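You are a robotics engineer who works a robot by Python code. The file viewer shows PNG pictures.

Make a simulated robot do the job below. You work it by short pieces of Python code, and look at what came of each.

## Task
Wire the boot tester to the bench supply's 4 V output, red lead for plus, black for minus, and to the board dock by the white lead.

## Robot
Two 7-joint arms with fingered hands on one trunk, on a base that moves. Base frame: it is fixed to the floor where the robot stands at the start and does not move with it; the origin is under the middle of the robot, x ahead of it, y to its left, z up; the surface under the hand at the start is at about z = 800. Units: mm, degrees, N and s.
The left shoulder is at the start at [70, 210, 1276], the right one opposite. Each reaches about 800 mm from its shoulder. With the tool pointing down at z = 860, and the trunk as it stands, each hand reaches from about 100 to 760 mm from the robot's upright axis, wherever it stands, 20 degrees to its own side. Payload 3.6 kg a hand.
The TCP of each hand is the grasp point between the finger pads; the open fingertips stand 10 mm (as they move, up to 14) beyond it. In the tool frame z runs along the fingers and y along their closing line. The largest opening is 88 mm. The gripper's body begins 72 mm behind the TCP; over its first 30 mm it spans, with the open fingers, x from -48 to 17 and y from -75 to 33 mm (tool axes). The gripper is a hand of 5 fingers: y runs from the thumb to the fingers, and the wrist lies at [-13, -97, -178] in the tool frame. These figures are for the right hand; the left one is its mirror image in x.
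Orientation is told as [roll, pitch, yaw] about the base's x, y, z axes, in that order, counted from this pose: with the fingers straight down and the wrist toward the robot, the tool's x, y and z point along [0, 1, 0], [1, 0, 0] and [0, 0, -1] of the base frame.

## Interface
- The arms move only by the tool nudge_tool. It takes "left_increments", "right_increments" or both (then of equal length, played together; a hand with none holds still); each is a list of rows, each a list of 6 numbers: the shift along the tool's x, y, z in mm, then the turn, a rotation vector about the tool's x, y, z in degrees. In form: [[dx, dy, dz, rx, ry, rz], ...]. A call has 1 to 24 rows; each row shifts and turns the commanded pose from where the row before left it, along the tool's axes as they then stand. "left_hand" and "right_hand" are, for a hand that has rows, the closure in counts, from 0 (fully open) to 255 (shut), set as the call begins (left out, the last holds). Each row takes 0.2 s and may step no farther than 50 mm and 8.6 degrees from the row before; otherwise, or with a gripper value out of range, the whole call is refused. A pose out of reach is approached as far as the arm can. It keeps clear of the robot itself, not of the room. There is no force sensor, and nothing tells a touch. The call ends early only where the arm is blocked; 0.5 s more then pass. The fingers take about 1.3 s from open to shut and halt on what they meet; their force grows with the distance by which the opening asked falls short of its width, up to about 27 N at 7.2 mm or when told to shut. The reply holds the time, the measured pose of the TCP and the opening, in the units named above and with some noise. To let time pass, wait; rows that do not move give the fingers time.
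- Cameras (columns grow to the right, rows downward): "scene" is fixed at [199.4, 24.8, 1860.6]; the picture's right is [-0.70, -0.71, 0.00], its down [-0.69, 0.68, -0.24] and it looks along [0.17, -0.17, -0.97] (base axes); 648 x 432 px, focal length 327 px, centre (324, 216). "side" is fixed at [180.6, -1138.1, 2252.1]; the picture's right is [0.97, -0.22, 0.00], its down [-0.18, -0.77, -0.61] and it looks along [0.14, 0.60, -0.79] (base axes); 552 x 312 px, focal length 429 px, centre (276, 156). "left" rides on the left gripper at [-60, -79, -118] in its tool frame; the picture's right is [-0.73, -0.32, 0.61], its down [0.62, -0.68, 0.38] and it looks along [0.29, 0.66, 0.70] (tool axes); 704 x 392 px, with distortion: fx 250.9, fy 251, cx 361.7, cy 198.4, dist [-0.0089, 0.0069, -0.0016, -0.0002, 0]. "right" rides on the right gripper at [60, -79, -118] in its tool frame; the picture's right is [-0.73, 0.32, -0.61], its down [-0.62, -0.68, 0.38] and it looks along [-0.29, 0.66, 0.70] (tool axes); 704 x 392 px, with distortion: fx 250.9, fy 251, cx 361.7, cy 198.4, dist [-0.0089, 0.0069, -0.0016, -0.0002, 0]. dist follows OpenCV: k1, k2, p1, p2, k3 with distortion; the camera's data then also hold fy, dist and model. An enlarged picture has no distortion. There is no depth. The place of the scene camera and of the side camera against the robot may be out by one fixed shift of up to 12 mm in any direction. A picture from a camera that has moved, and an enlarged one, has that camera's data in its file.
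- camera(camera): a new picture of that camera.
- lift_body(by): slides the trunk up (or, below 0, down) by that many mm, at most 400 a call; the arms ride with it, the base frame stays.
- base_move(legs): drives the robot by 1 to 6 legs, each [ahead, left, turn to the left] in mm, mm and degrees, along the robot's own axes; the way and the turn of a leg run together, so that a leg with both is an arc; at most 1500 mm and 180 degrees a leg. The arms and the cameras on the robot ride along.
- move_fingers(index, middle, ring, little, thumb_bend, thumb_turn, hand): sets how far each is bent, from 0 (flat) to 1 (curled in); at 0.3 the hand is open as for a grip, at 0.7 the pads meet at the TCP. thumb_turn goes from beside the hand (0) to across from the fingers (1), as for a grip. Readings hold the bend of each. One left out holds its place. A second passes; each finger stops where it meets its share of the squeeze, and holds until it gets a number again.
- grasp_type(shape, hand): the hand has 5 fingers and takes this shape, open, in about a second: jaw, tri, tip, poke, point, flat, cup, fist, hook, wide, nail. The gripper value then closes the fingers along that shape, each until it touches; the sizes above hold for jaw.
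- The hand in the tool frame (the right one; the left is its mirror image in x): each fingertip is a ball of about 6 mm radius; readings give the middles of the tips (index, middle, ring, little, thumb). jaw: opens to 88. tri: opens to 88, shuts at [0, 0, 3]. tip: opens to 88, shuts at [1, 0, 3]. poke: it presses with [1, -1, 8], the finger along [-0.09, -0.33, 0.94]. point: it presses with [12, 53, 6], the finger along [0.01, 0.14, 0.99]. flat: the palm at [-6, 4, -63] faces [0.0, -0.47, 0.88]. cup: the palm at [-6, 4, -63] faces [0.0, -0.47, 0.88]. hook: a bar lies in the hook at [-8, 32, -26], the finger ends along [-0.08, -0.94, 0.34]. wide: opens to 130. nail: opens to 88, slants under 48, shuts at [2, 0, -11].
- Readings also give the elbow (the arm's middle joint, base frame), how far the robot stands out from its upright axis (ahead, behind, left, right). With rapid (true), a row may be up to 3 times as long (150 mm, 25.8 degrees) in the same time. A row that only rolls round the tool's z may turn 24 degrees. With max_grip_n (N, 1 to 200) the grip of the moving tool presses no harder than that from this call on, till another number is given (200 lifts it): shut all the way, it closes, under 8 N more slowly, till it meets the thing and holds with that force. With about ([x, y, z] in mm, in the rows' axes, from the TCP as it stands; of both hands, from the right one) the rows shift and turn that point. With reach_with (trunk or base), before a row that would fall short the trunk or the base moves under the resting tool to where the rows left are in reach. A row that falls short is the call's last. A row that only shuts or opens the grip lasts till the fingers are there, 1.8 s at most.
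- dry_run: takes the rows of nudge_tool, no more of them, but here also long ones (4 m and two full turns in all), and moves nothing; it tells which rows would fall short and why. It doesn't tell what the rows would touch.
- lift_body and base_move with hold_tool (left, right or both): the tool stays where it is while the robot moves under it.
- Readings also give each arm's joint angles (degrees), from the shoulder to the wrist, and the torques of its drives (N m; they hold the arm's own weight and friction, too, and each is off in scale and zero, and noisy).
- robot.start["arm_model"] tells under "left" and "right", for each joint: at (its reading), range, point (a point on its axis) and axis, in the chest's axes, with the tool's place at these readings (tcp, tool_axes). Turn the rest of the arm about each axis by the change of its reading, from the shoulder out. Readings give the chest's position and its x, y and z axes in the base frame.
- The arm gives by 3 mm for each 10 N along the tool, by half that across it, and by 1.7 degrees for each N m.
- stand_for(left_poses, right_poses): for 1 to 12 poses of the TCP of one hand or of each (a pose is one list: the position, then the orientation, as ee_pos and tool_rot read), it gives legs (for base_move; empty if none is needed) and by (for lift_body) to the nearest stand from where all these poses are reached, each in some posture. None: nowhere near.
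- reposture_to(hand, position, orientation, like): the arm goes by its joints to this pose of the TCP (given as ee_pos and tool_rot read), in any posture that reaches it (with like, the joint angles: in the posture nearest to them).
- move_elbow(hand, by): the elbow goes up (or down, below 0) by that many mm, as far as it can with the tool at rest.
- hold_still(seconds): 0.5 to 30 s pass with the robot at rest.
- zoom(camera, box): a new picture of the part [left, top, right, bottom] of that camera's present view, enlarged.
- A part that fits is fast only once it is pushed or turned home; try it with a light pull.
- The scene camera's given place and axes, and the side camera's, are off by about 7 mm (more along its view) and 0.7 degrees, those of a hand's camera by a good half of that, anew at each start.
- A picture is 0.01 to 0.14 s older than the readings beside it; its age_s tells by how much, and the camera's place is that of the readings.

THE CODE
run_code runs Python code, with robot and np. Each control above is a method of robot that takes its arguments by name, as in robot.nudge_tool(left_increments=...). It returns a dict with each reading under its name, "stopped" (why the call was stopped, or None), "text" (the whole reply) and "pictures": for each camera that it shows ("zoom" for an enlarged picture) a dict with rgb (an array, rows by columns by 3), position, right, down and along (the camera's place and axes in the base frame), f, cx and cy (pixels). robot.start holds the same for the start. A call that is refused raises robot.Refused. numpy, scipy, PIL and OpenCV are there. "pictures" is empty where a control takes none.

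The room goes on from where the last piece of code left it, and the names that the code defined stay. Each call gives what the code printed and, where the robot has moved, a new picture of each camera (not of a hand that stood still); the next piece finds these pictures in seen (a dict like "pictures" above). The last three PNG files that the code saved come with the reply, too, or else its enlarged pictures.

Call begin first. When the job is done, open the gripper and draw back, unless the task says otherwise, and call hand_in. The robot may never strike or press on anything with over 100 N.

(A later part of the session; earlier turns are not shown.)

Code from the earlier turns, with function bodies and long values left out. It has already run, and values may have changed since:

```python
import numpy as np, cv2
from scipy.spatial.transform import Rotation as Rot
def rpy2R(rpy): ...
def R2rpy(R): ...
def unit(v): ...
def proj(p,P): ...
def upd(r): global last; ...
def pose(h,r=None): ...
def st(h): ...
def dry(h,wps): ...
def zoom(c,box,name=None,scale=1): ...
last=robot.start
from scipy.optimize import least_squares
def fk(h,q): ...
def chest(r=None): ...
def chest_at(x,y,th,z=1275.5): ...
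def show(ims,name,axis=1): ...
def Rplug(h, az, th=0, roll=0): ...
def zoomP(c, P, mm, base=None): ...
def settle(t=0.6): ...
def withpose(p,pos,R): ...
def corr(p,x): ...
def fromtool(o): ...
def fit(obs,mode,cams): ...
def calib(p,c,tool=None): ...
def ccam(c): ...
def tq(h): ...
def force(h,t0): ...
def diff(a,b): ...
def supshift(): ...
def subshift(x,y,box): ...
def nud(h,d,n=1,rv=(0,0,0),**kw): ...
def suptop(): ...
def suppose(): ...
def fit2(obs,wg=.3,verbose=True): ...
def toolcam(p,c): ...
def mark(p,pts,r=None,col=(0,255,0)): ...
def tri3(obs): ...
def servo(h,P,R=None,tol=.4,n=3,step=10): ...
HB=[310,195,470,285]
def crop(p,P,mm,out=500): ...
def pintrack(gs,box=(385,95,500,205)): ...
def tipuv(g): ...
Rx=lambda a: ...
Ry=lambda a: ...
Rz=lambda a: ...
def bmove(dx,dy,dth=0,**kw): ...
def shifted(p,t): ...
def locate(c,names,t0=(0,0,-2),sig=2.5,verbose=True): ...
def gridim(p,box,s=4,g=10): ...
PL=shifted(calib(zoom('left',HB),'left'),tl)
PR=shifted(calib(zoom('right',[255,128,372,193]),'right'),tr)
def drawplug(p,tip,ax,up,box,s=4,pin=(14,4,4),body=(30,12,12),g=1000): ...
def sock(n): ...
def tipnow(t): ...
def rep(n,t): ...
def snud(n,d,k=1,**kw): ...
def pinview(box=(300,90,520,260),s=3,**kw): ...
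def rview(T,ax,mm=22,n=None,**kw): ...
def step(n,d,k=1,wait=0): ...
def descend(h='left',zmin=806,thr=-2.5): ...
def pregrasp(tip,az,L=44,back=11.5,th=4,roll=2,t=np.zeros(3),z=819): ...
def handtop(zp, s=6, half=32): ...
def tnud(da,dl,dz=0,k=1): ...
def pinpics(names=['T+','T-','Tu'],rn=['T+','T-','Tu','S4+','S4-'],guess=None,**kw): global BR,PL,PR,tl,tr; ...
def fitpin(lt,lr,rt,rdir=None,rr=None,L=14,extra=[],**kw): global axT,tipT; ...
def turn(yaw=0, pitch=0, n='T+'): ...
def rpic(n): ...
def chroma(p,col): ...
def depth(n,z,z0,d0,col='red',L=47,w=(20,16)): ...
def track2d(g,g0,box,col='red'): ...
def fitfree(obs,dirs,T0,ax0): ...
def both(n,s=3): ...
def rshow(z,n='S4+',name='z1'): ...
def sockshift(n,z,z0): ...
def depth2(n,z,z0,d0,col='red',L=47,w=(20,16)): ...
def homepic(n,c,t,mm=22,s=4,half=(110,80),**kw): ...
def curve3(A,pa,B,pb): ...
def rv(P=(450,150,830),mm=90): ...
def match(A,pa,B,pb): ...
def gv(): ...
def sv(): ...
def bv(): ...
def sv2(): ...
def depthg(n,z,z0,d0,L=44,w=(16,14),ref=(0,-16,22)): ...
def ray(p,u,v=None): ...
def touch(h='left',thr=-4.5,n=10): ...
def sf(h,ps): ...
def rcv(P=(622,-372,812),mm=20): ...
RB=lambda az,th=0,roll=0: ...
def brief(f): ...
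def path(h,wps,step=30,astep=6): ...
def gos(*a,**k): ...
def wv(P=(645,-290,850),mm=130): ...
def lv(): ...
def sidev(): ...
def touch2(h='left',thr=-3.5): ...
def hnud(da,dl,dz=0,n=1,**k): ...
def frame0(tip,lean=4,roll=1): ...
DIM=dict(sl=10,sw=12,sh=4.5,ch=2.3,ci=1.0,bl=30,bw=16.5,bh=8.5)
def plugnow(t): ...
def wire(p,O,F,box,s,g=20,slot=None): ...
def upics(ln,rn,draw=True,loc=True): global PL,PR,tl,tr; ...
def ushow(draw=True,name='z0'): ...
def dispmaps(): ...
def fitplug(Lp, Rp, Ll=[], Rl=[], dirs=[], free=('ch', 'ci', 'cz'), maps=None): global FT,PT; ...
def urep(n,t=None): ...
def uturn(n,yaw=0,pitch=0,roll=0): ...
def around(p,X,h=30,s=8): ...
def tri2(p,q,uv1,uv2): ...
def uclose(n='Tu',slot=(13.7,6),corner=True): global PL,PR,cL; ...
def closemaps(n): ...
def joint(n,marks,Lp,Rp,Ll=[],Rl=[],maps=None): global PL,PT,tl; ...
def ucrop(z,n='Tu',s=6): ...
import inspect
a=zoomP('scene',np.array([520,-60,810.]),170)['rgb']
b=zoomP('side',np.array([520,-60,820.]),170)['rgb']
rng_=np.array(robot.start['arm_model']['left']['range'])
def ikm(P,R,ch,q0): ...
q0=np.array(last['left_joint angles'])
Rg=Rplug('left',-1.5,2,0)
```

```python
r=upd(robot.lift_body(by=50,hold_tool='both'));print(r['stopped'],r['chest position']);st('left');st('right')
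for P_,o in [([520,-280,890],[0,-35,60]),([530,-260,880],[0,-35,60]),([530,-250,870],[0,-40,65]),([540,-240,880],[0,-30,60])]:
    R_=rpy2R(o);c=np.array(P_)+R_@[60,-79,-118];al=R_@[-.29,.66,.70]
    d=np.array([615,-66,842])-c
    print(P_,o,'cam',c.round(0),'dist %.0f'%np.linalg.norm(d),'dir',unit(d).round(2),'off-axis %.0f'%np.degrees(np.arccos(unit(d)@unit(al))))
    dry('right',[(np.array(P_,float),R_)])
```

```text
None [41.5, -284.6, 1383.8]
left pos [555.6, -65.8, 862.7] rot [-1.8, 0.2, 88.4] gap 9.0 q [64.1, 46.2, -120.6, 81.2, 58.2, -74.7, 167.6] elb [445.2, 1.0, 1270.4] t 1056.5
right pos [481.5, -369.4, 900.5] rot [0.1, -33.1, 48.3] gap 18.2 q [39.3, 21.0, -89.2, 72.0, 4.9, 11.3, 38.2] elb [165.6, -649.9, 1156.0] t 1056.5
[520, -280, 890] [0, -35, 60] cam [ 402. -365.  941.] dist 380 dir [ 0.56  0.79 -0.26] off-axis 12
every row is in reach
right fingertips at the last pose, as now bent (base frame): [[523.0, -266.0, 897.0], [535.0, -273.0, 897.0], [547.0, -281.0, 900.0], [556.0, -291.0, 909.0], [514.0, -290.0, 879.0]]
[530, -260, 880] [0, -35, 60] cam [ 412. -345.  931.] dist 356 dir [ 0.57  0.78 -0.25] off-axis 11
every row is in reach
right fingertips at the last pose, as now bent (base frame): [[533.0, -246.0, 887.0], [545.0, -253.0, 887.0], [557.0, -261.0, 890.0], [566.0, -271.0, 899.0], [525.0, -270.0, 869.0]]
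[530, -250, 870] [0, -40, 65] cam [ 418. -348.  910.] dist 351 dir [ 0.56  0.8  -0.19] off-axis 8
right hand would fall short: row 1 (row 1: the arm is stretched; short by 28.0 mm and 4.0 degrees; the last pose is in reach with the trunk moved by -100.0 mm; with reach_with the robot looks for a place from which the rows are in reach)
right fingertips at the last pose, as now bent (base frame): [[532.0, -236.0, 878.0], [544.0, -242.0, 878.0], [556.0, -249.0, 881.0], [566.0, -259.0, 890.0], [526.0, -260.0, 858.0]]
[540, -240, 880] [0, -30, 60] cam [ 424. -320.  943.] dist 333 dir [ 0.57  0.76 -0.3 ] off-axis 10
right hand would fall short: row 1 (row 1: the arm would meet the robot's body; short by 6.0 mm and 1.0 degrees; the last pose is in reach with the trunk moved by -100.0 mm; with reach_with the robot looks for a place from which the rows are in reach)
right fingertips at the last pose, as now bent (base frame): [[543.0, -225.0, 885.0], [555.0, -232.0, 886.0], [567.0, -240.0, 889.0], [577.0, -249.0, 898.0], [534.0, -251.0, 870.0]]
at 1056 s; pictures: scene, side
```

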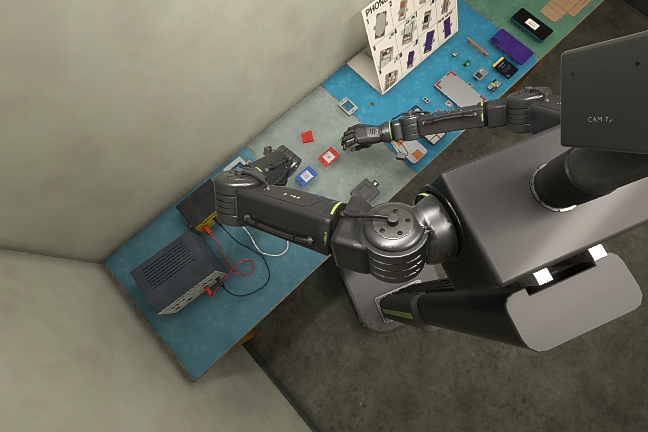

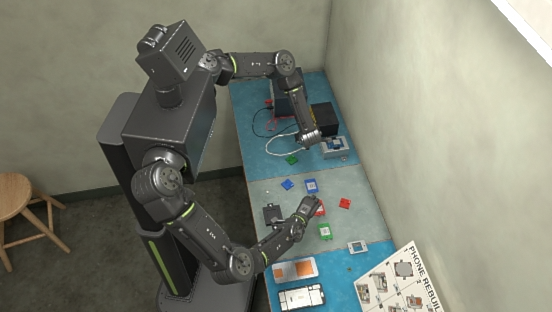

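```python
rngR=np.array(robot.start['arm_model']['right']['range'])
ch=chest();S=np.array([622,-66,842.])
CR=np.array([[-0.73,0.32,-0.61],[-0.62,-0.68,0.38],[-0.29,0.66,0.70]]);cp=np.array([60,-79,-118.])
handpts=np.array([[5,16,9],[-36,20,-5],[0,-20,9],[0,-57,-50],[-48,0,-60],[-48,50,-50],[20,50,-50],[60,-79,-118],[-13,-97,-178],[-40,-75,-100]],float)
leftpts=np.array([[x+dx,-66+dy,847+dz] for x in (555,580,610) for dx,dy,dz in [(0,0,0),(0,-45,50),(52,-73,120),(0,-60,100),(13,-97,178),(-30,-97,178),(-30,-20,60)]],float)
def evalq(q):
    p,R,pts=fk('right',q);c,C=ch;p=C@p+c;R=C@R;cam_=p+R@cp;d=S-cam_;v=CR@(R.T@d)
    uv=np.array([361.7+251*v[0]/v[2],198.4+251*v[1]/v[2]]);H=p+handpts@R.T
    az=np.degrees(np.arctan2(d[1],d[0]));el=np.degrees(np.arcsin(unit(d)[2]))
    return p,R,cam_,np.linalg.norm(d),az,el,uv,H[:,2].min(),np.linalg.norm(H[:,None]-leftpts[None],axis=2).min(),np.minimum(q-rngR[:,0],rngR[:,1]-q).min()
def cost(q,az0,el0):
    p,R,c,D,az,el,uv,zm,dl,m=evalq(q);h=lambda x:max(x,0)
    return [D/60,(az-az0)/3,(el-el0)/4,h(uv[1]-150)/5,h(45-uv[1])/5,h(uv[0]-480)/10,h(120-uv[0])/10,h(850-zm)/2,h(85-dl)/3,h(12-m)/1,h(25-q[3])/1]
qr=np.array(last['right_joint angles']);cands=[]
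for az0,el0 in [(65,-15),(65,-25),(58,-18)]:
    for k in range(3):
        s=least_squares(cost,np.clip(qr+np.random.RandomState(k).randn(7)*25*(k>0),rngR[:,0]+1,rngR[:,1]-1),args=(az0,el0),bounds=(rngR[:,0],rngR[:,1]),max_nfev=60)
        p,R,c,D,az,el,uv,zm,dl,m=evalq(s.x);cands.append((p,R,s.x))
        print(len(cands)-1,p.round(0),np.round(R2rpy(R)),'cam',c.round(0),'D %.0f az %.0f el %.0f'%(D,az,el),uv.round(0),'zm %.0f dl %.0f m %.0f'%(zm,dl,m),s.x.round(0))
```

```text
0 [ 625. -280.  945.] [-56. -15.  81.] cam [ 483. -339.  940.] D 322 az 63 el -18 [277.  45.] zm 935 dl 85 m 12 [ 38. -11. -69.  39. -19.   9.  -6.]
1 [ 539. -663.  868.] [  9. -33. -72.] cam [ 537. -522.  932.] D 473 az 79 el -11 [507. 152.] zm 850 dl 359 m 11 [ 45.  -3. -97.  24. -10. -70. 136.]
2 [ 621. -288.  923.] [-57.  -4.  80.] cam [ 477. -344.  931.] D 326 az 63 el -16 [344.  45.] zm 915 dl 85 m 12 [ 44. -11. -90.  39. -86.  -6.  74.]
3 [ 643. -292.  962.] [-29. -32.  55.] cam [ 492. -316.  983.] D 315 az 63 el -27 [128.  45.] zm 945 dl 85 m 12 [ 40. -11. -67.  40.  -8.   4.  16.]
4 [ 518. -622.  869.] [ 16. -36. -80.] cam [ 518. -479.  926.] D 435 az 76 el -11 [499. 150.] zm 850 dl 321 m 11 [ 28. -12. -34.  26. -77. -70. 134.]
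5 [ 638. -293.  957.] [-27. -28.  53.] cam [ 489. -314.  990.] D 318 az 62 el -28 [148.  45.] zm 941 dl 85 m 14 [ 45.  -9. -79.  43. -36.  -3.  57.]
6 [ 611. -277.  926.] [-44. -17.  68.] cam [ 462. -311.  945.] D 310 az 57 el -19 [274.  45.] zm 914 dl 85 m 12 [ 36. -11. -72.  43. -25.  -4.  14.]
7 [ 523. -698.  866.] [ -6. -26. -67.] cam [ 542. -560.  932.] D 509 az 81 el -10 [499. 153.] zm 849 dl 388 m 11 [  49.    1. -100.   28.    5.  -70.  120.]
8 [ 605. -277.  930.] [-46. -13.  68.] cam [ 456. -310.  948.] D 314 az 56 el -20 [290.  44.] zm 919 dl 85 m 15 [ 45.  -8. -93.  49. -39. -14.  46.]
at 1056 s; pictures: none, as the robot has not moved
```

```python
p,R_,q=cands[2]
p=np.array([612,-292,922.]);R_=rpy2R([-52,-8,78])
dry('right',[(p,R_)])
r=gos('right',[(np.array([540,-340,925.]),rpy2R([-25,-22,62])),(p,R_)],step=15,astep=5)
r=gos('left',[(np.array([556,-65,848.]),Rplug('left',-1.5,2,0))],step=6)
settle(1)
DIM_A=dict(DIM)
DIM.update(sl=7,sw=8.3,sh=2.5,ch=2,ci=.8,cz=.6,bl=26,bw=12,bh=6.5)
PT,FT=frame0([22,1,-4.5],2,0)
tr,im=locate('right',['Du','Tu'],t0=(1,0,0))
tl=np.array([-.5,1,-2.])
z=zoomP('right',np.array([600,-66,845.]),45)['rgb']
show([z,zoom('left',HB)['rgb']],'z1')
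```

```text
every row is in reach
right fingertips at the last pose, as now bent (base frame): [[615.0, -277.0, 919.0], [623.0, -281.0, 930.0], [629.0, -283.0, 943.0], [629.0, -283.0, 960.0], [611.0, -308.0, 919.0]]
right pos [613.5, -291.4, 924.1] rot [-52.3, -7.8, 77.7] gap 18.2 q [40.8, -8.1, -80.9, 44.8, -26.7, -2.6, 11.8] elb [238.4, -512.9, 1161.0] t 1059.5
left pos [555.9, -64.3, 849.0] rot [-2.1, -0.2, 88.4] gap 9.5 q [61.9, 44.3, -120.3, 77.7, 57.9, -73.4, 167.6] elb [443.0, -11.1, 1258.4] t 1060.7
right offset [0.96 0.16 0.4 ] used ['Du'] res [ 0. -0.] sd [1.17 2.1  0.72]
at 1062 s; pictures: scene, right, left, side, z1.png
```

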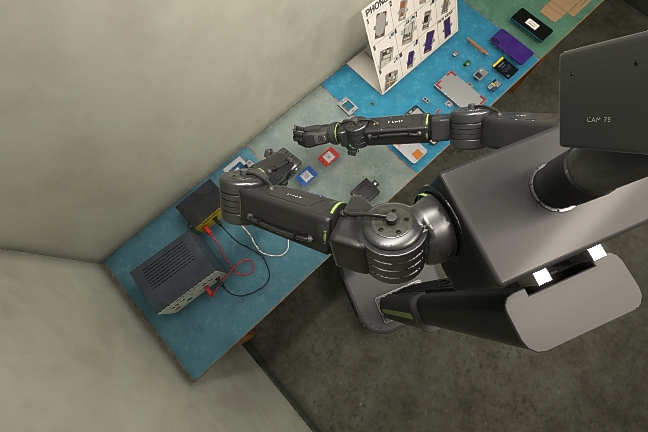

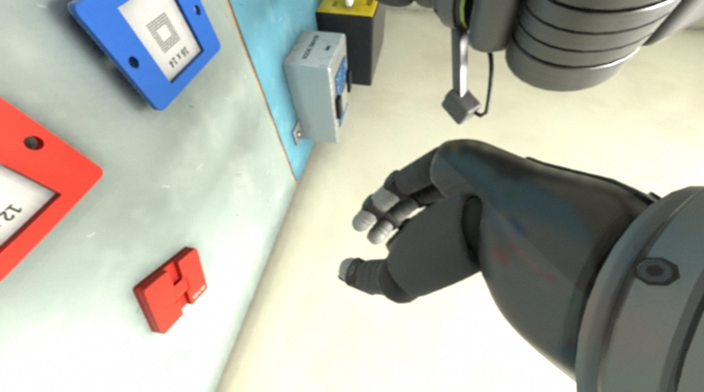

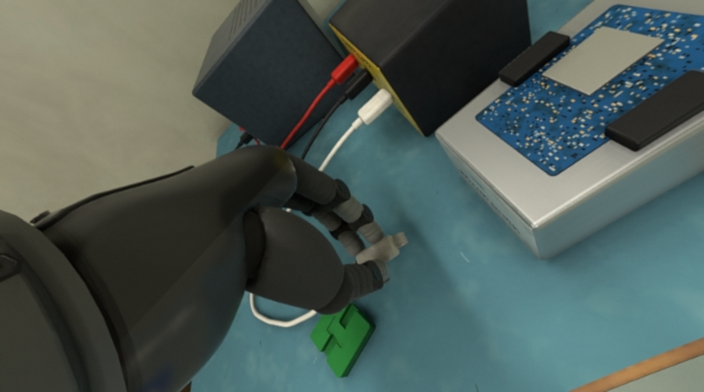

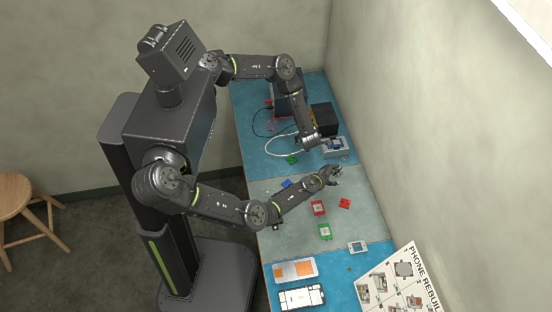

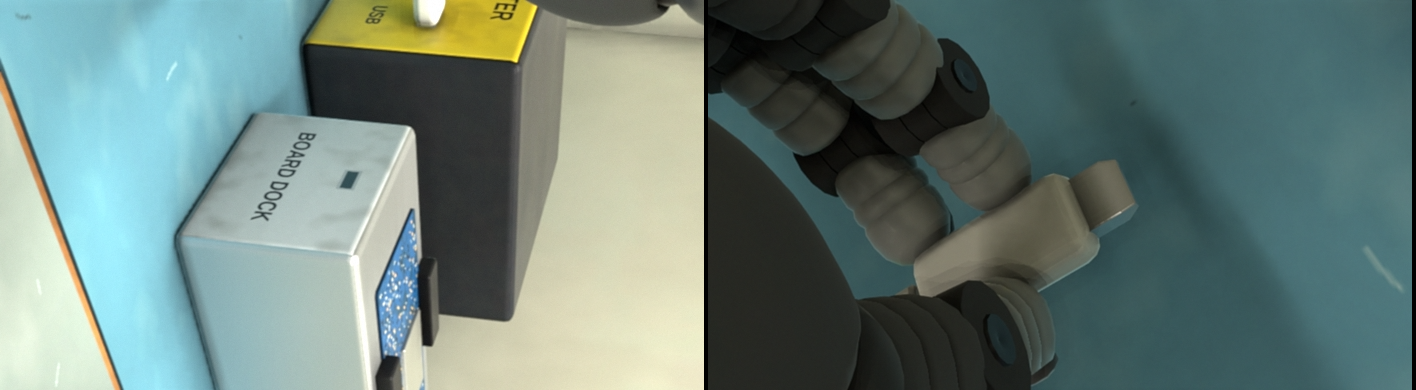

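```python
P,R=pose('right');c=P+R@cp
Q=Rz(15)@R;Pn=c+np.array([0,-3,0])-Q@cp
H=Pn+handpts@Q.T;print(Pn,np.linalg.norm(H[:,None]-leftpts[None],axis=2).min())
dry('right',[(Pn,Q)])
r=gos('right',[(Pn,Q)],step=10,astep=4)
settle(1)
tr,im=locate('right',['Du'],t0=(1,0,0))
z=zoomP('right',np.array([595,-66,845.]),45)['rgb']
show([np.ascontiguousarray(np.rot90(z))],'z1')
upics([],[],loc=False)
```

```text
[ 595.2 -258.9  924.2] 62.02445319778073
every row is in reach
right fingertips at the last pose, as now bent (base frame): [[592.0, -245.0, 919.0], [601.0, -246.0, 930.0], [607.0, -246.0, 943.0], [607.0, -246.0, 960.0], [597.0, -276.0, 919.0]]
right pos [594.4, -259.8, 922.2] rot [-52.3, -7.7, 92.5] gap 18.2 q [44.9, -9.2, -89.2, 41.2, -25.3, 10.6, 13.3] elb [250.4, -510.7, 1171.4] t 1063.0
right offset [0.67 0.42 0.71] used ['Du'] res [ 0. -0.] sd [1.17 2.1  0.7 ]
at 1064 s; pictures: scene, right, side, z1.png, z0.png
```

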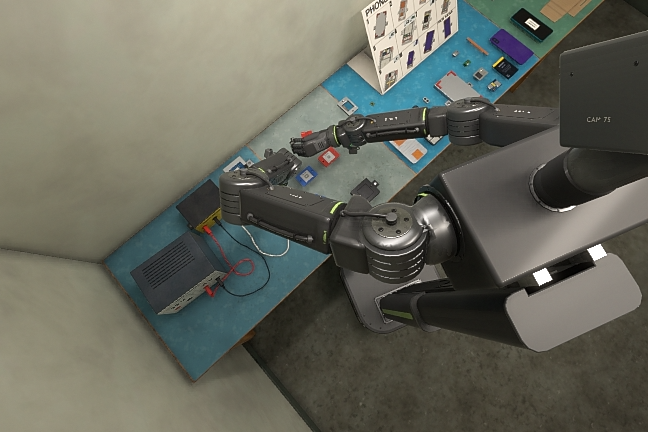

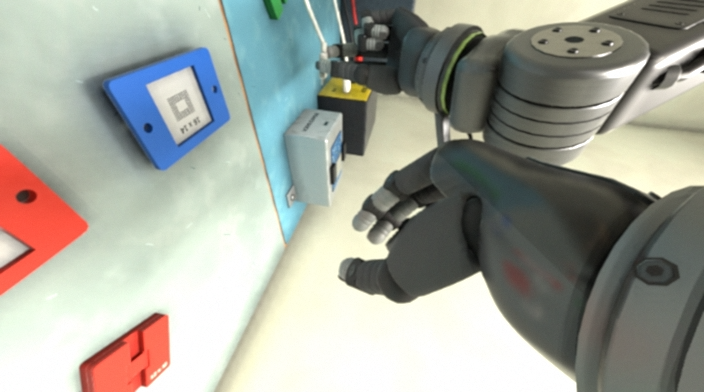

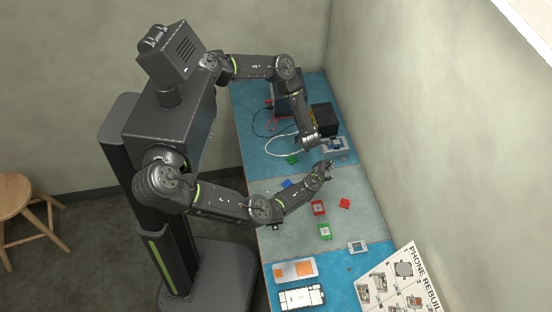

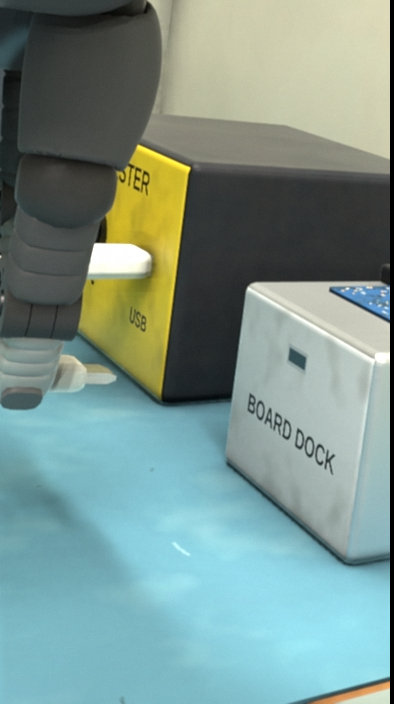

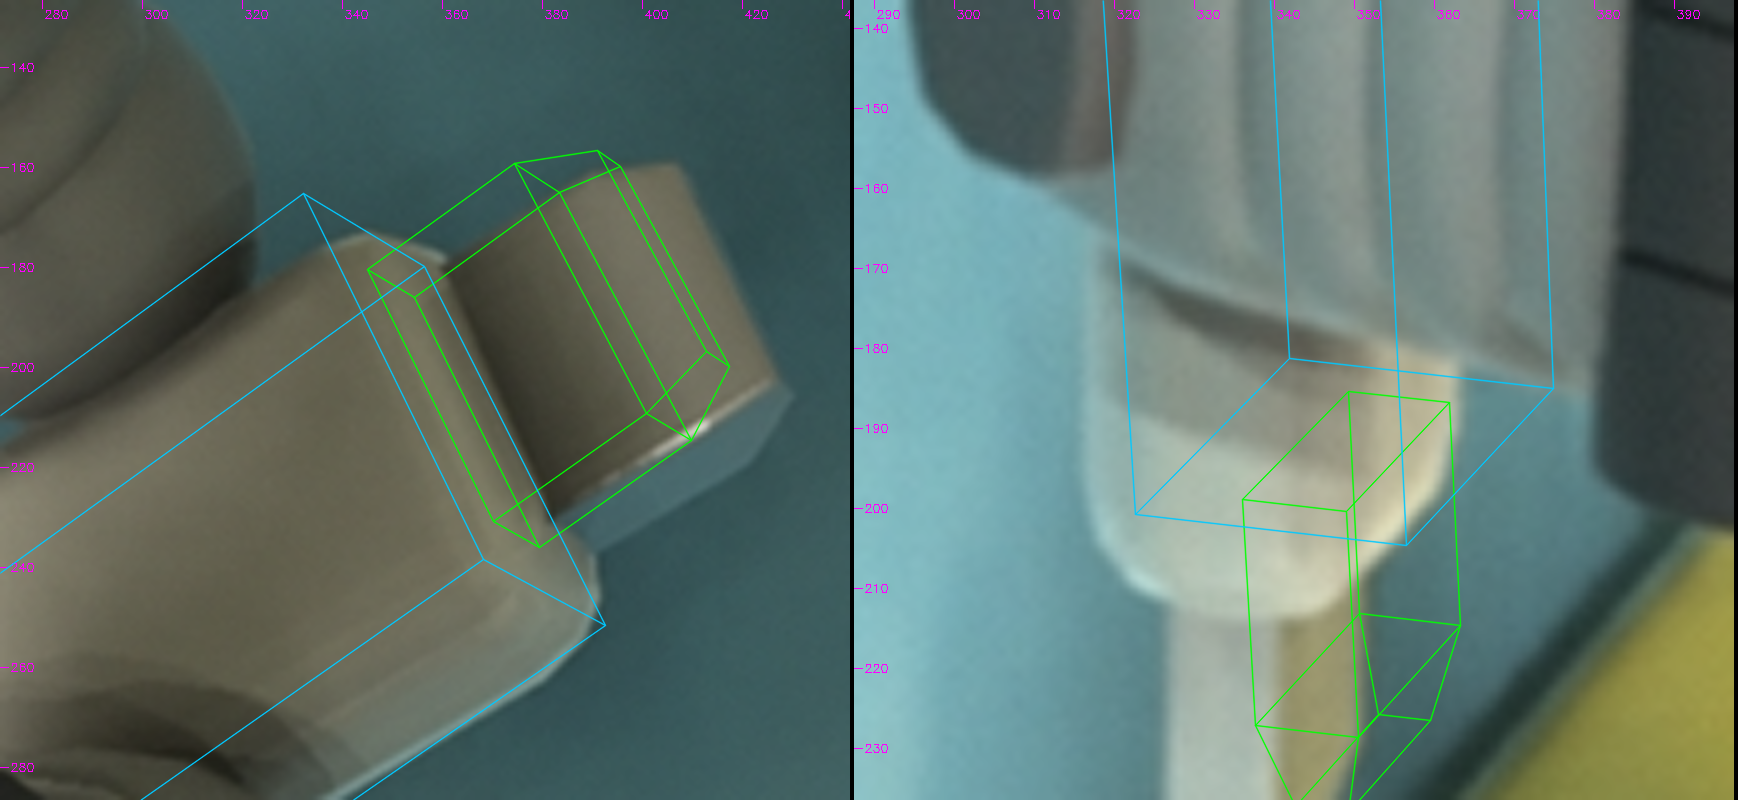

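```python
PT,FT=frame0([24,1,-6.5],2,0)
def ushow(draw=True,name='z0'):
    O,F=plugnow(tl);u,v=proj(PR,O-F[:,0]*8).astype(int);a,b=proj(PL,O-F[:,0]*7).astype(int)
    show([wire(PL,O if draw else None,F,(a-90,b-80,a+80,b+80),5),wire(PR,O if draw else None,F,(u-60,v-50,u+50,v+50),8,10)],name)
ushow(False,'z0');ushow(True,'z1');MP=dispmaps()
```

```text
at 1064 s; pictures: z0.png, z1.png
```

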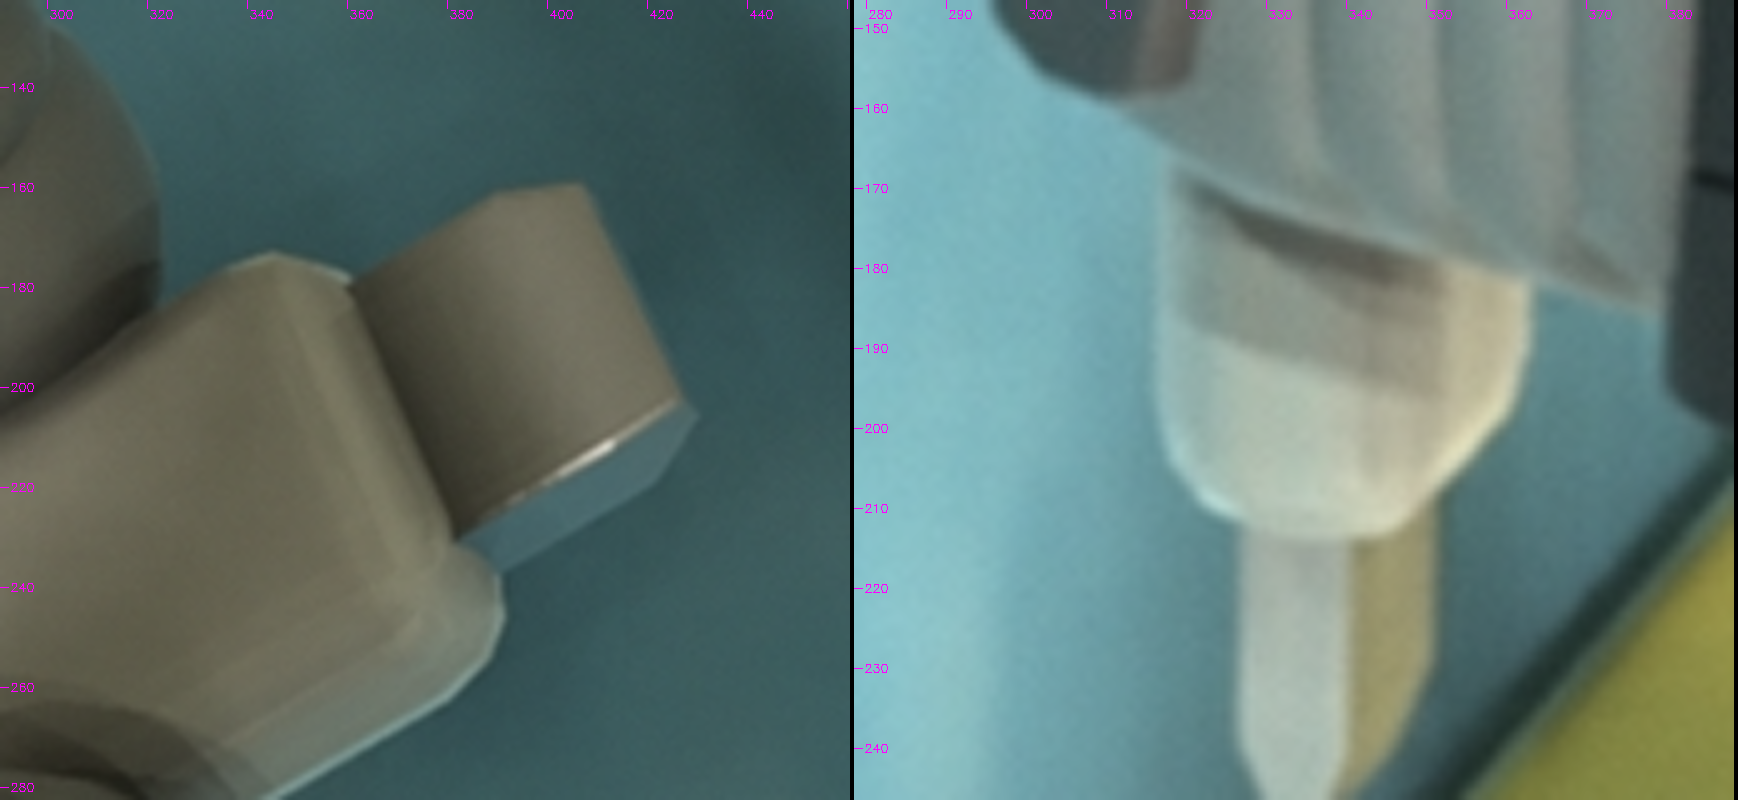

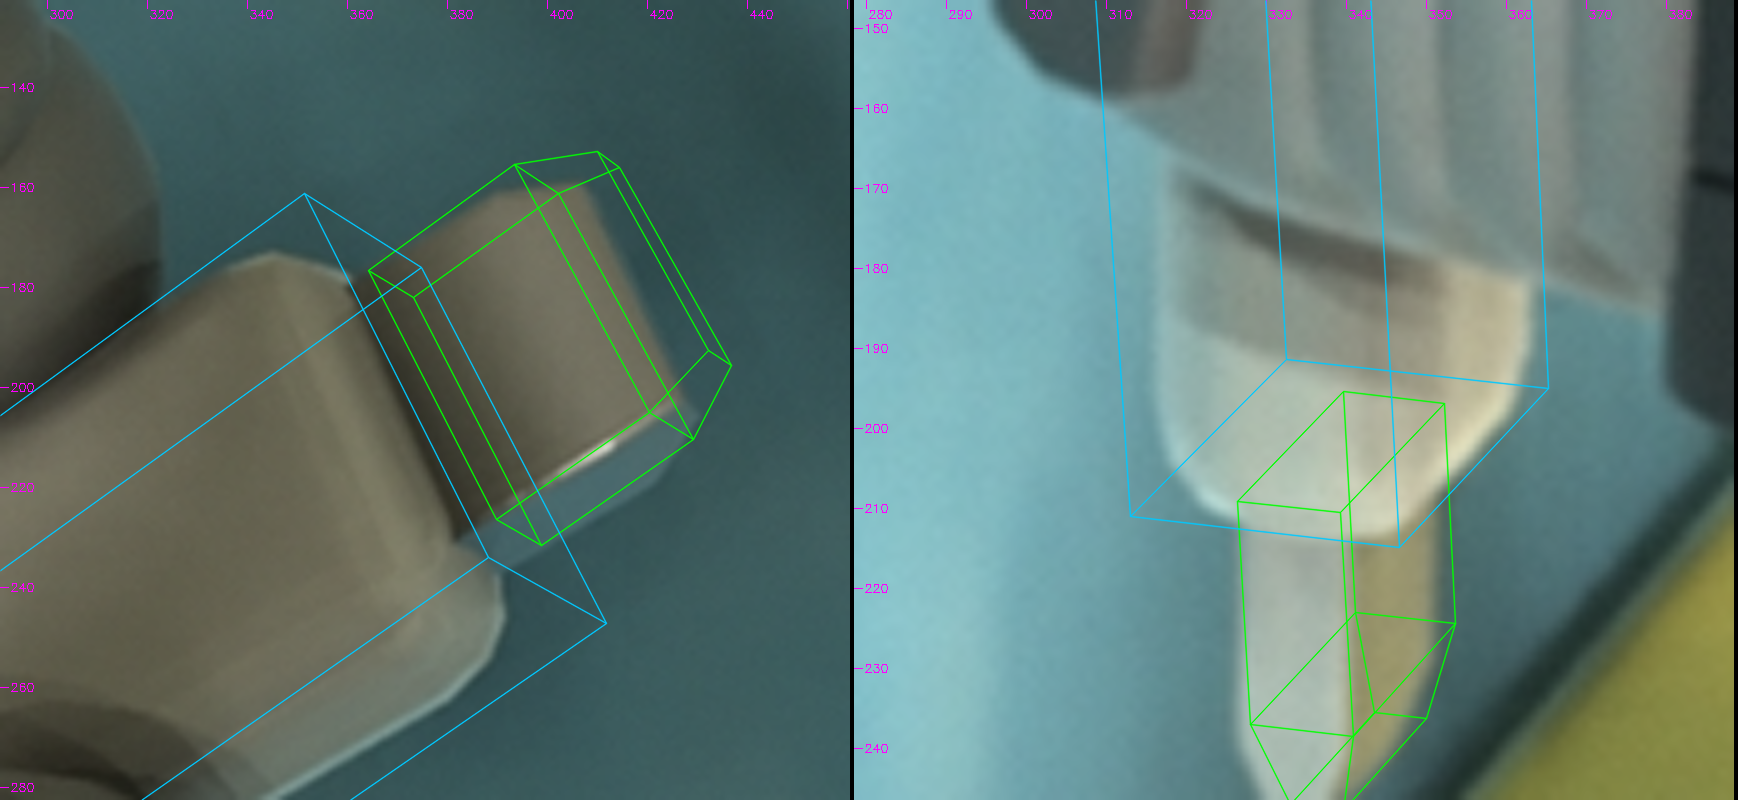

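```python
def dockpic(t): return shifted(calib(zoomP('left',np.array([648,-68,852.]),45),'left'),t)
D1=dockpic(tl);P1=pose('left')
r=gos('left',[(np.array([524,-64,850.]),Rplug('left',-1.5,2,0))],step=6)
settle(1)
tl0,im=locate('left',['Du'],t0=(-.5,1,-2))
D0=dockpic(tl0)
show([wire(D0,None,None,(0,0,704,392),2,40,slot=('Du',10,3.8))],'z0')
show([wire(D1,None,None,(0,0,704,392),2,40,slot=('Du',10,3.8))],'z1')
```

```text
left pos [524.2, -64.9, 847.9] rot [-1.9, 0.1, 88.8] gap 9.4 q [61.0, 46.9, -120.5, 85.1, 55.3, -75.3, 173.0] elb [439.6, 5.2, 1261.0] t 1065.7
left offset [-0.67  1.32 -1.89] used ['Du'] res [-0. -0.] sd [0.83 1.18 2.05]
at 1067 s; pictures: scene, left, side, z0.png, z1.png
```

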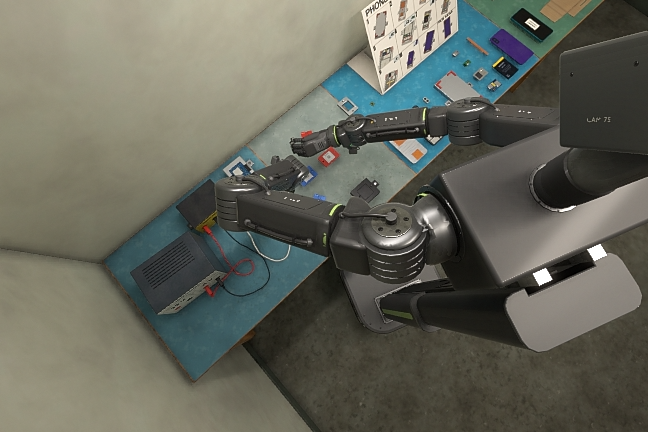

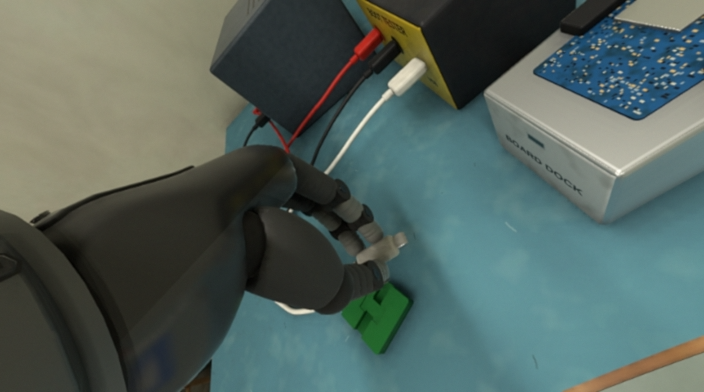

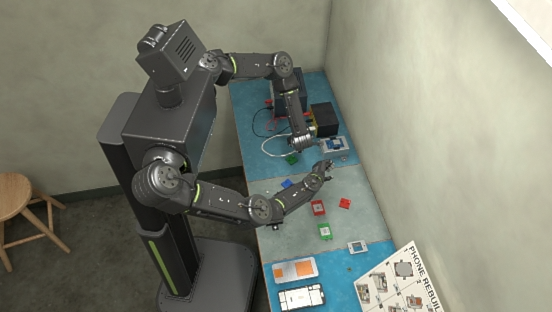

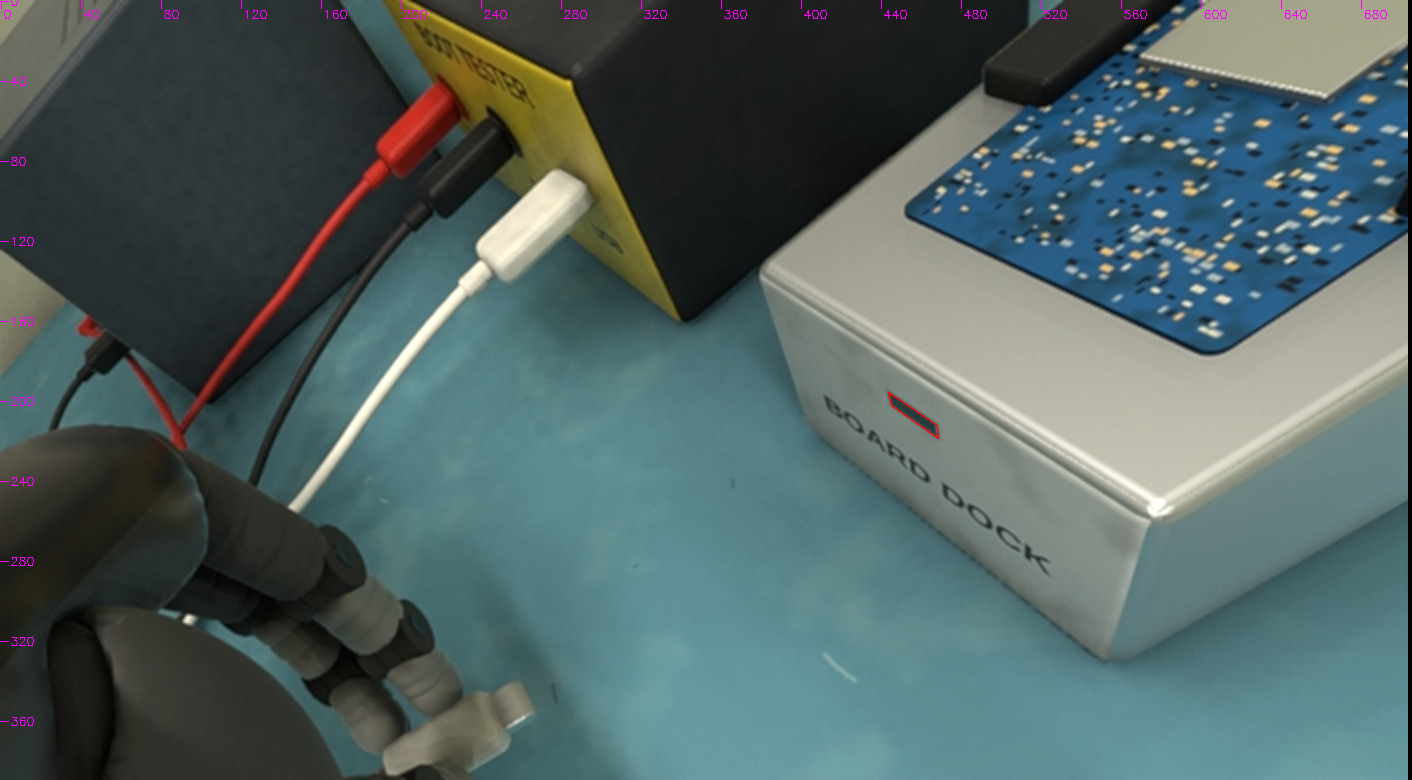

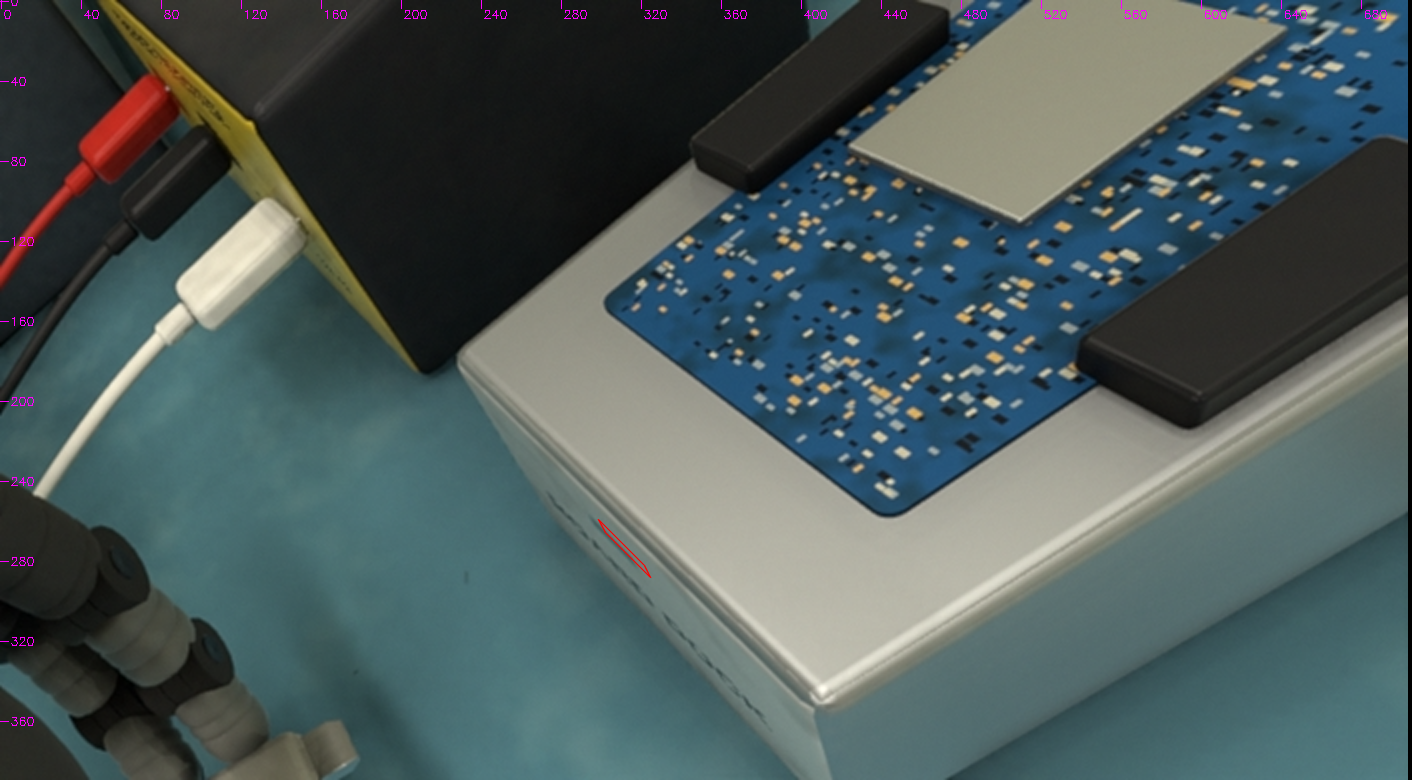

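```python
ZB=855.6
def planeimg(p,x0,x1,y0,y1,z,s=6):
    xs=np.arange(x0,x1,1/s);ys=np.arange(y0,y1,1/s);X,Y=np.meshgrid(xs,ys);Q=np.stack([X,Y,np.full_like(X,z)],-1)-p['position']
    w=Q@p['along'];u=p['cx']+p['f']*(Q@p['right'])/w;v=p['cy']+p['f']*(Q@p['down'])/w
    return cv2.remap(p['rgb'],u.astype('f4'),v.astype('f4'),cv2.INTER_CUBIC)
BX=(635,680,-96,-36)
BREF=planeimg(D0,*BX,ZB)
def boardloc(t,p=None,verbose=True):
    p=dockpic(t) if p is None else p
    dt=np.zeros(3)
    for it in range(2):
        q=shifted(p,dt);im=planeimg(q,*BX,ZB);g=lambda a:cv2.GaussianBlur(a[...,0].astype('f4'),(0,0),1.2);A,B=g(BREF),g(im);obs=[]
        for x in (647,653,659):
            for y in (-82,-74,-66,-58,-50):
                i,j=int((y-BX[2])*6),int((x-BX[0])*6);h=24;m=20
                c=cv2.matchTemplate(B[i-h-m:i+h+m,j-h-m:j+h+m],A[i-h:i+h,j-h:j+h],cv2.TM_CCOEFF_NORMED);a,b=np.unravel_index(c.argmax(),c.shape)
                if c.max()<.6 or not(0<a<2*m and 0<b<2*m): continue
                fa=(c[a-1,b]-c[a+1,b])/(2*(c[a-1,b]-2*c[a,b]+c[a+1,b]));fb=(c[a,b-1]-c[a,b+1])/(2*(c[a,b-1]-2*c[a,b]+c[a,b+1]))
                X=np.array([x,y,ZB]);obs.append((X,proj(q,X+[(b+fb-m)/6,(a+fa-m)/6,0])))
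        s=least_squares(lambda d:np.r_[np.concatenate([(proj(shifted(p,d),X)-uv)*np.linalg.norm(X-p['position'])/p['f']/.06 for X,uv in obs]),d/1.0],dt);dt=s.x
    if verbose: print('board: n',len(obs),'offset',(t+dt).round(2),'rms %.2f'%(np.sqrt(np.mean(s.fun[:-3]**2))*.06))
    return t+dt
print(boardloc(np.array([-.5,1,-2.]),D1))
r=gos('left',[(np.array([578,-65.5,849.]),Rplug('left',-1.5,2,0))],step=6)
settle(1)
tl=boardloc(np.array([-.5,1,-2.]));boardloc(tl)
tr,_=locate('right',['Du'],t0=(1,0,0))
def ushow(draw=True,name='z0'):
    O,F=plugnow(tl);u,v=proj(PR,O-F[:,0]*4).astype(int);a,b=proj(PL,O-F[:,0]*7).astype(int)
    show([wire(PL,O if draw else None,F,(a-90,b-80,a+80,b+80),5),wire(PR,O if draw else None,F,(u-60,v-50,u+50,v+50),8,10)],name)
def dispmaps():
    O,F=plugnow(tl);u,v=proj(PR,O-F[:,0]*4).astype(int);a,b=proj(PL,O-F[:,0]*7).astype(int)
    return (lambda q:(np.array(q,float)+.5)/5-.5+[a-90,b-80]),(lambda q:(np.array(q,float)-[854,0]+.5)/8-.5+[u-60,v-50])
upics([],[],loc=False,draw=False);MP=dispmaps()
```

```text
board: n 15 offset [-0.18 -0.05 -3.36] rms 0.09
[-0.18 -0.05 -3.36]
left pos [577.7, -65.4, 850.4] rot [-2.0, -0.1, 88.3] gap 10.0 q [61.2, 43.3, -117.5, 72.5, 58.8, -73.2, 162.7] elb [442.6, -16.1, 1256.9] t 1069.0
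board: n 15 offset [-0.63  1.55 -3.22] rms 0.16
board: n 15 offset [-0.63  1.57 -3.25] rms 0.15
right offset [0.68 0.43 0.77] used ['Du'] res [ 0. -0.] sd [1.17 2.1  0.7 ]
at 1070 s; pictures: scene, left, side, z0.png
```

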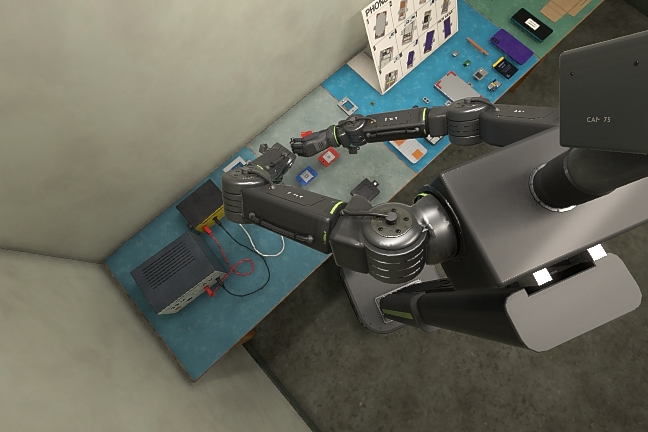

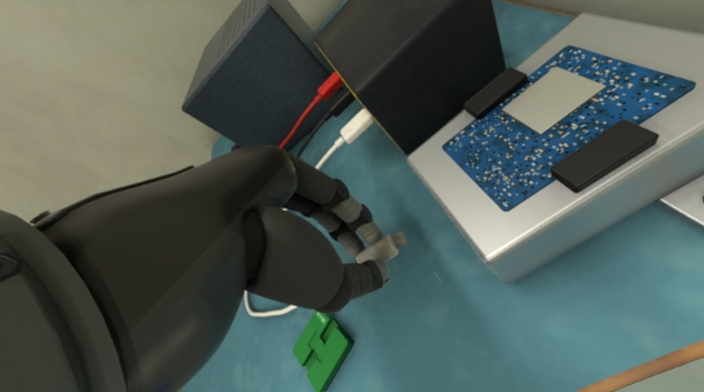

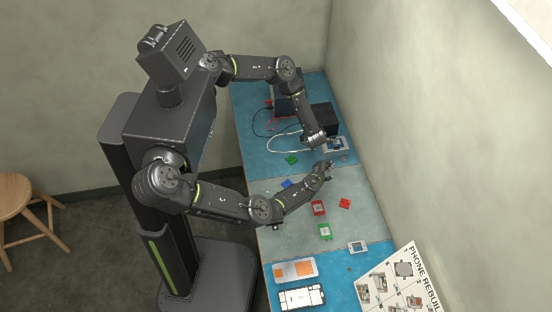

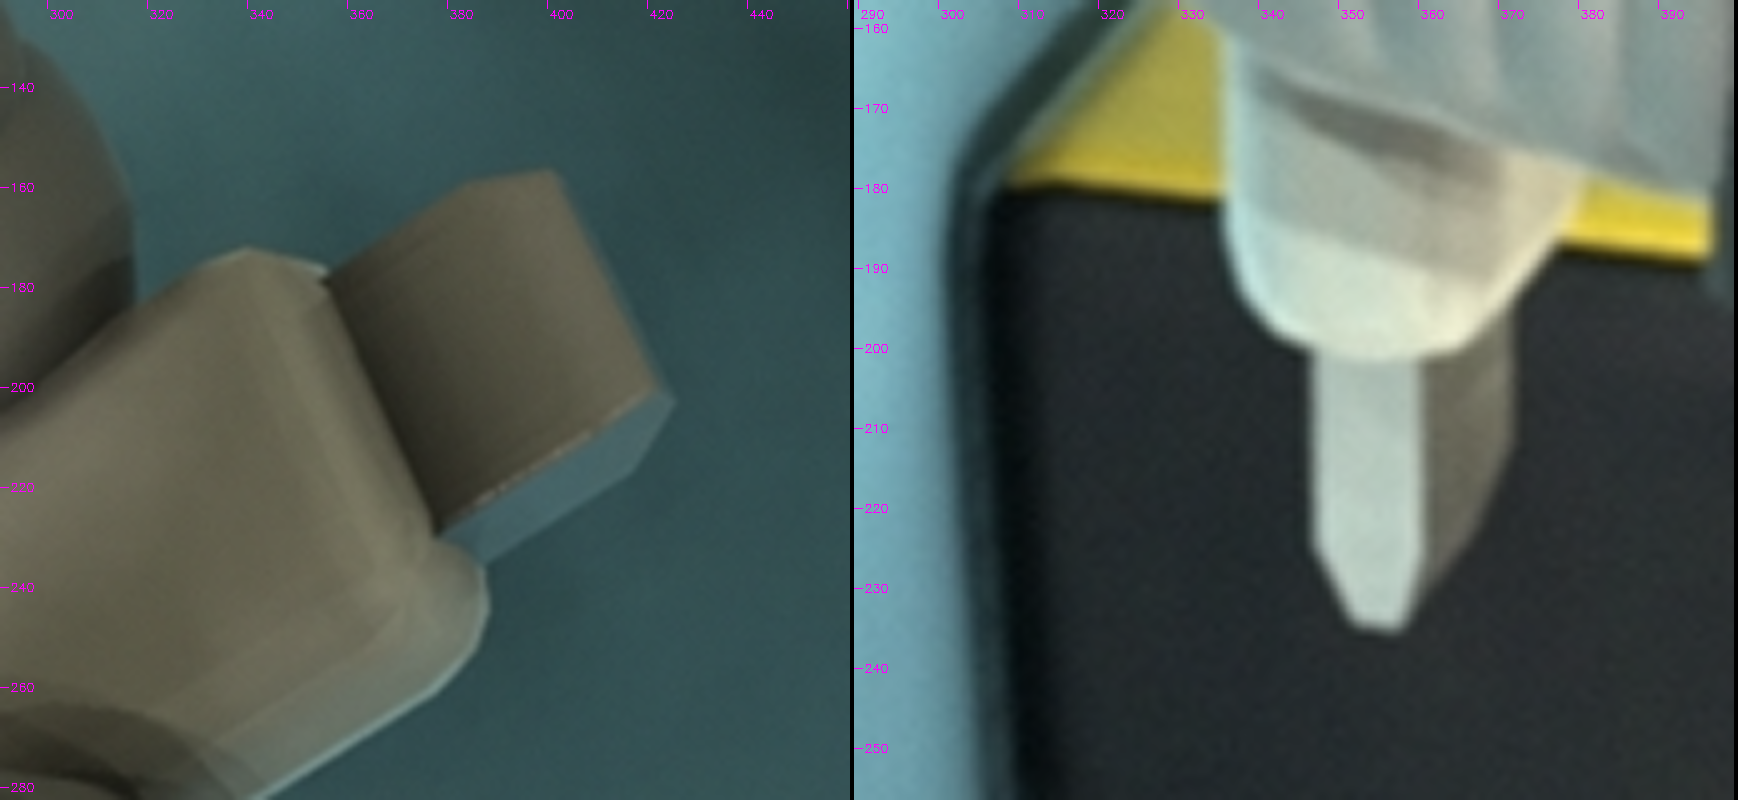

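```python
Lp={('t',1,1):(555,172),('t',-1,1):(655,385),('t',-1,-1):(675,402),('c',-1,-1):(630,472),('r',-1,1):(437,530),('r',-1,-1):(483,563),('r',1,1):(327,280),('c',1,1):(472,183)}
Rp={('t',-1,-1):(1352,624),('t',-1,1):(1402,631),('c',-1,-1):(1315,550),('c',-1,1):(1423,562),('c',1,1):(1514,440)}
Rl=[((-1,-1),(1312,360)),((-1,1),(1420,365)),((1,1),(1513,320))]
dirs=[('R',(-10,-6,-3),(1222,50),(1224,220),1.0),('L',(-12,-6,-3),(262,797),(430,695),.7)]
fitplug(Lp,Rp,[],Rl,dirs,free=('ch','ci','cz','sl','sw','sh'),maps=MP)
print(DIM);urep('Du');ushow(True)
P,R=pose('left');print(np.array(last['left_fingertips']))
```

```text
PT [-23.06  -0.28   4.99] change [ 0.7  -1.28 -2.35 -1.05  1.79 -2.4  -0.05 -0.08  0.14 -0.19  0.07  0.27] sd [0.08 0.09 0.1  1.14 0.88 0.63 0.1  0.11 0.12 0.11 0.16 0.14] 
res [ 0.5 -0.2  1.2  0.1  1.5 -0.1  1.9 -0.6  0.4  0.9  0.4  0.4 -0.1 -0.1  0.8 -0.   0.6 -1.7  0.7 -1.6  1.  -1.8  0.3 -1.4  0.2 -0.1  1.2  0.6  0.3
  0.2  0.3]
{'sl': np.float64(6.813520621404388), 'sw': np.float64(8.366142657835832), 'sh': np.float64(2.7680066131210186), 'ch': np.float64(1.946341283009862), 'ci': np.float64(0.7176976727365363), 'bl': 26, 'bw': 12, 'bh': 6.5, 'cz': np.float64(0.7417282859127061)}
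tip vs Du : along -26.26 left 0.14 up 1.03 | yaw -2.6 pitch -1.8 roll(left side up) -0.9
[[ -6.7  11.4   3.1]
 [  7.   10.7   3.1]
 [ 20.8  -4.1 -54. ]
 [ 31.5  -4.6 -58.2]
 [  0.2 -10.5   3.1]]
at 1070 s; pictures: z0.png
```

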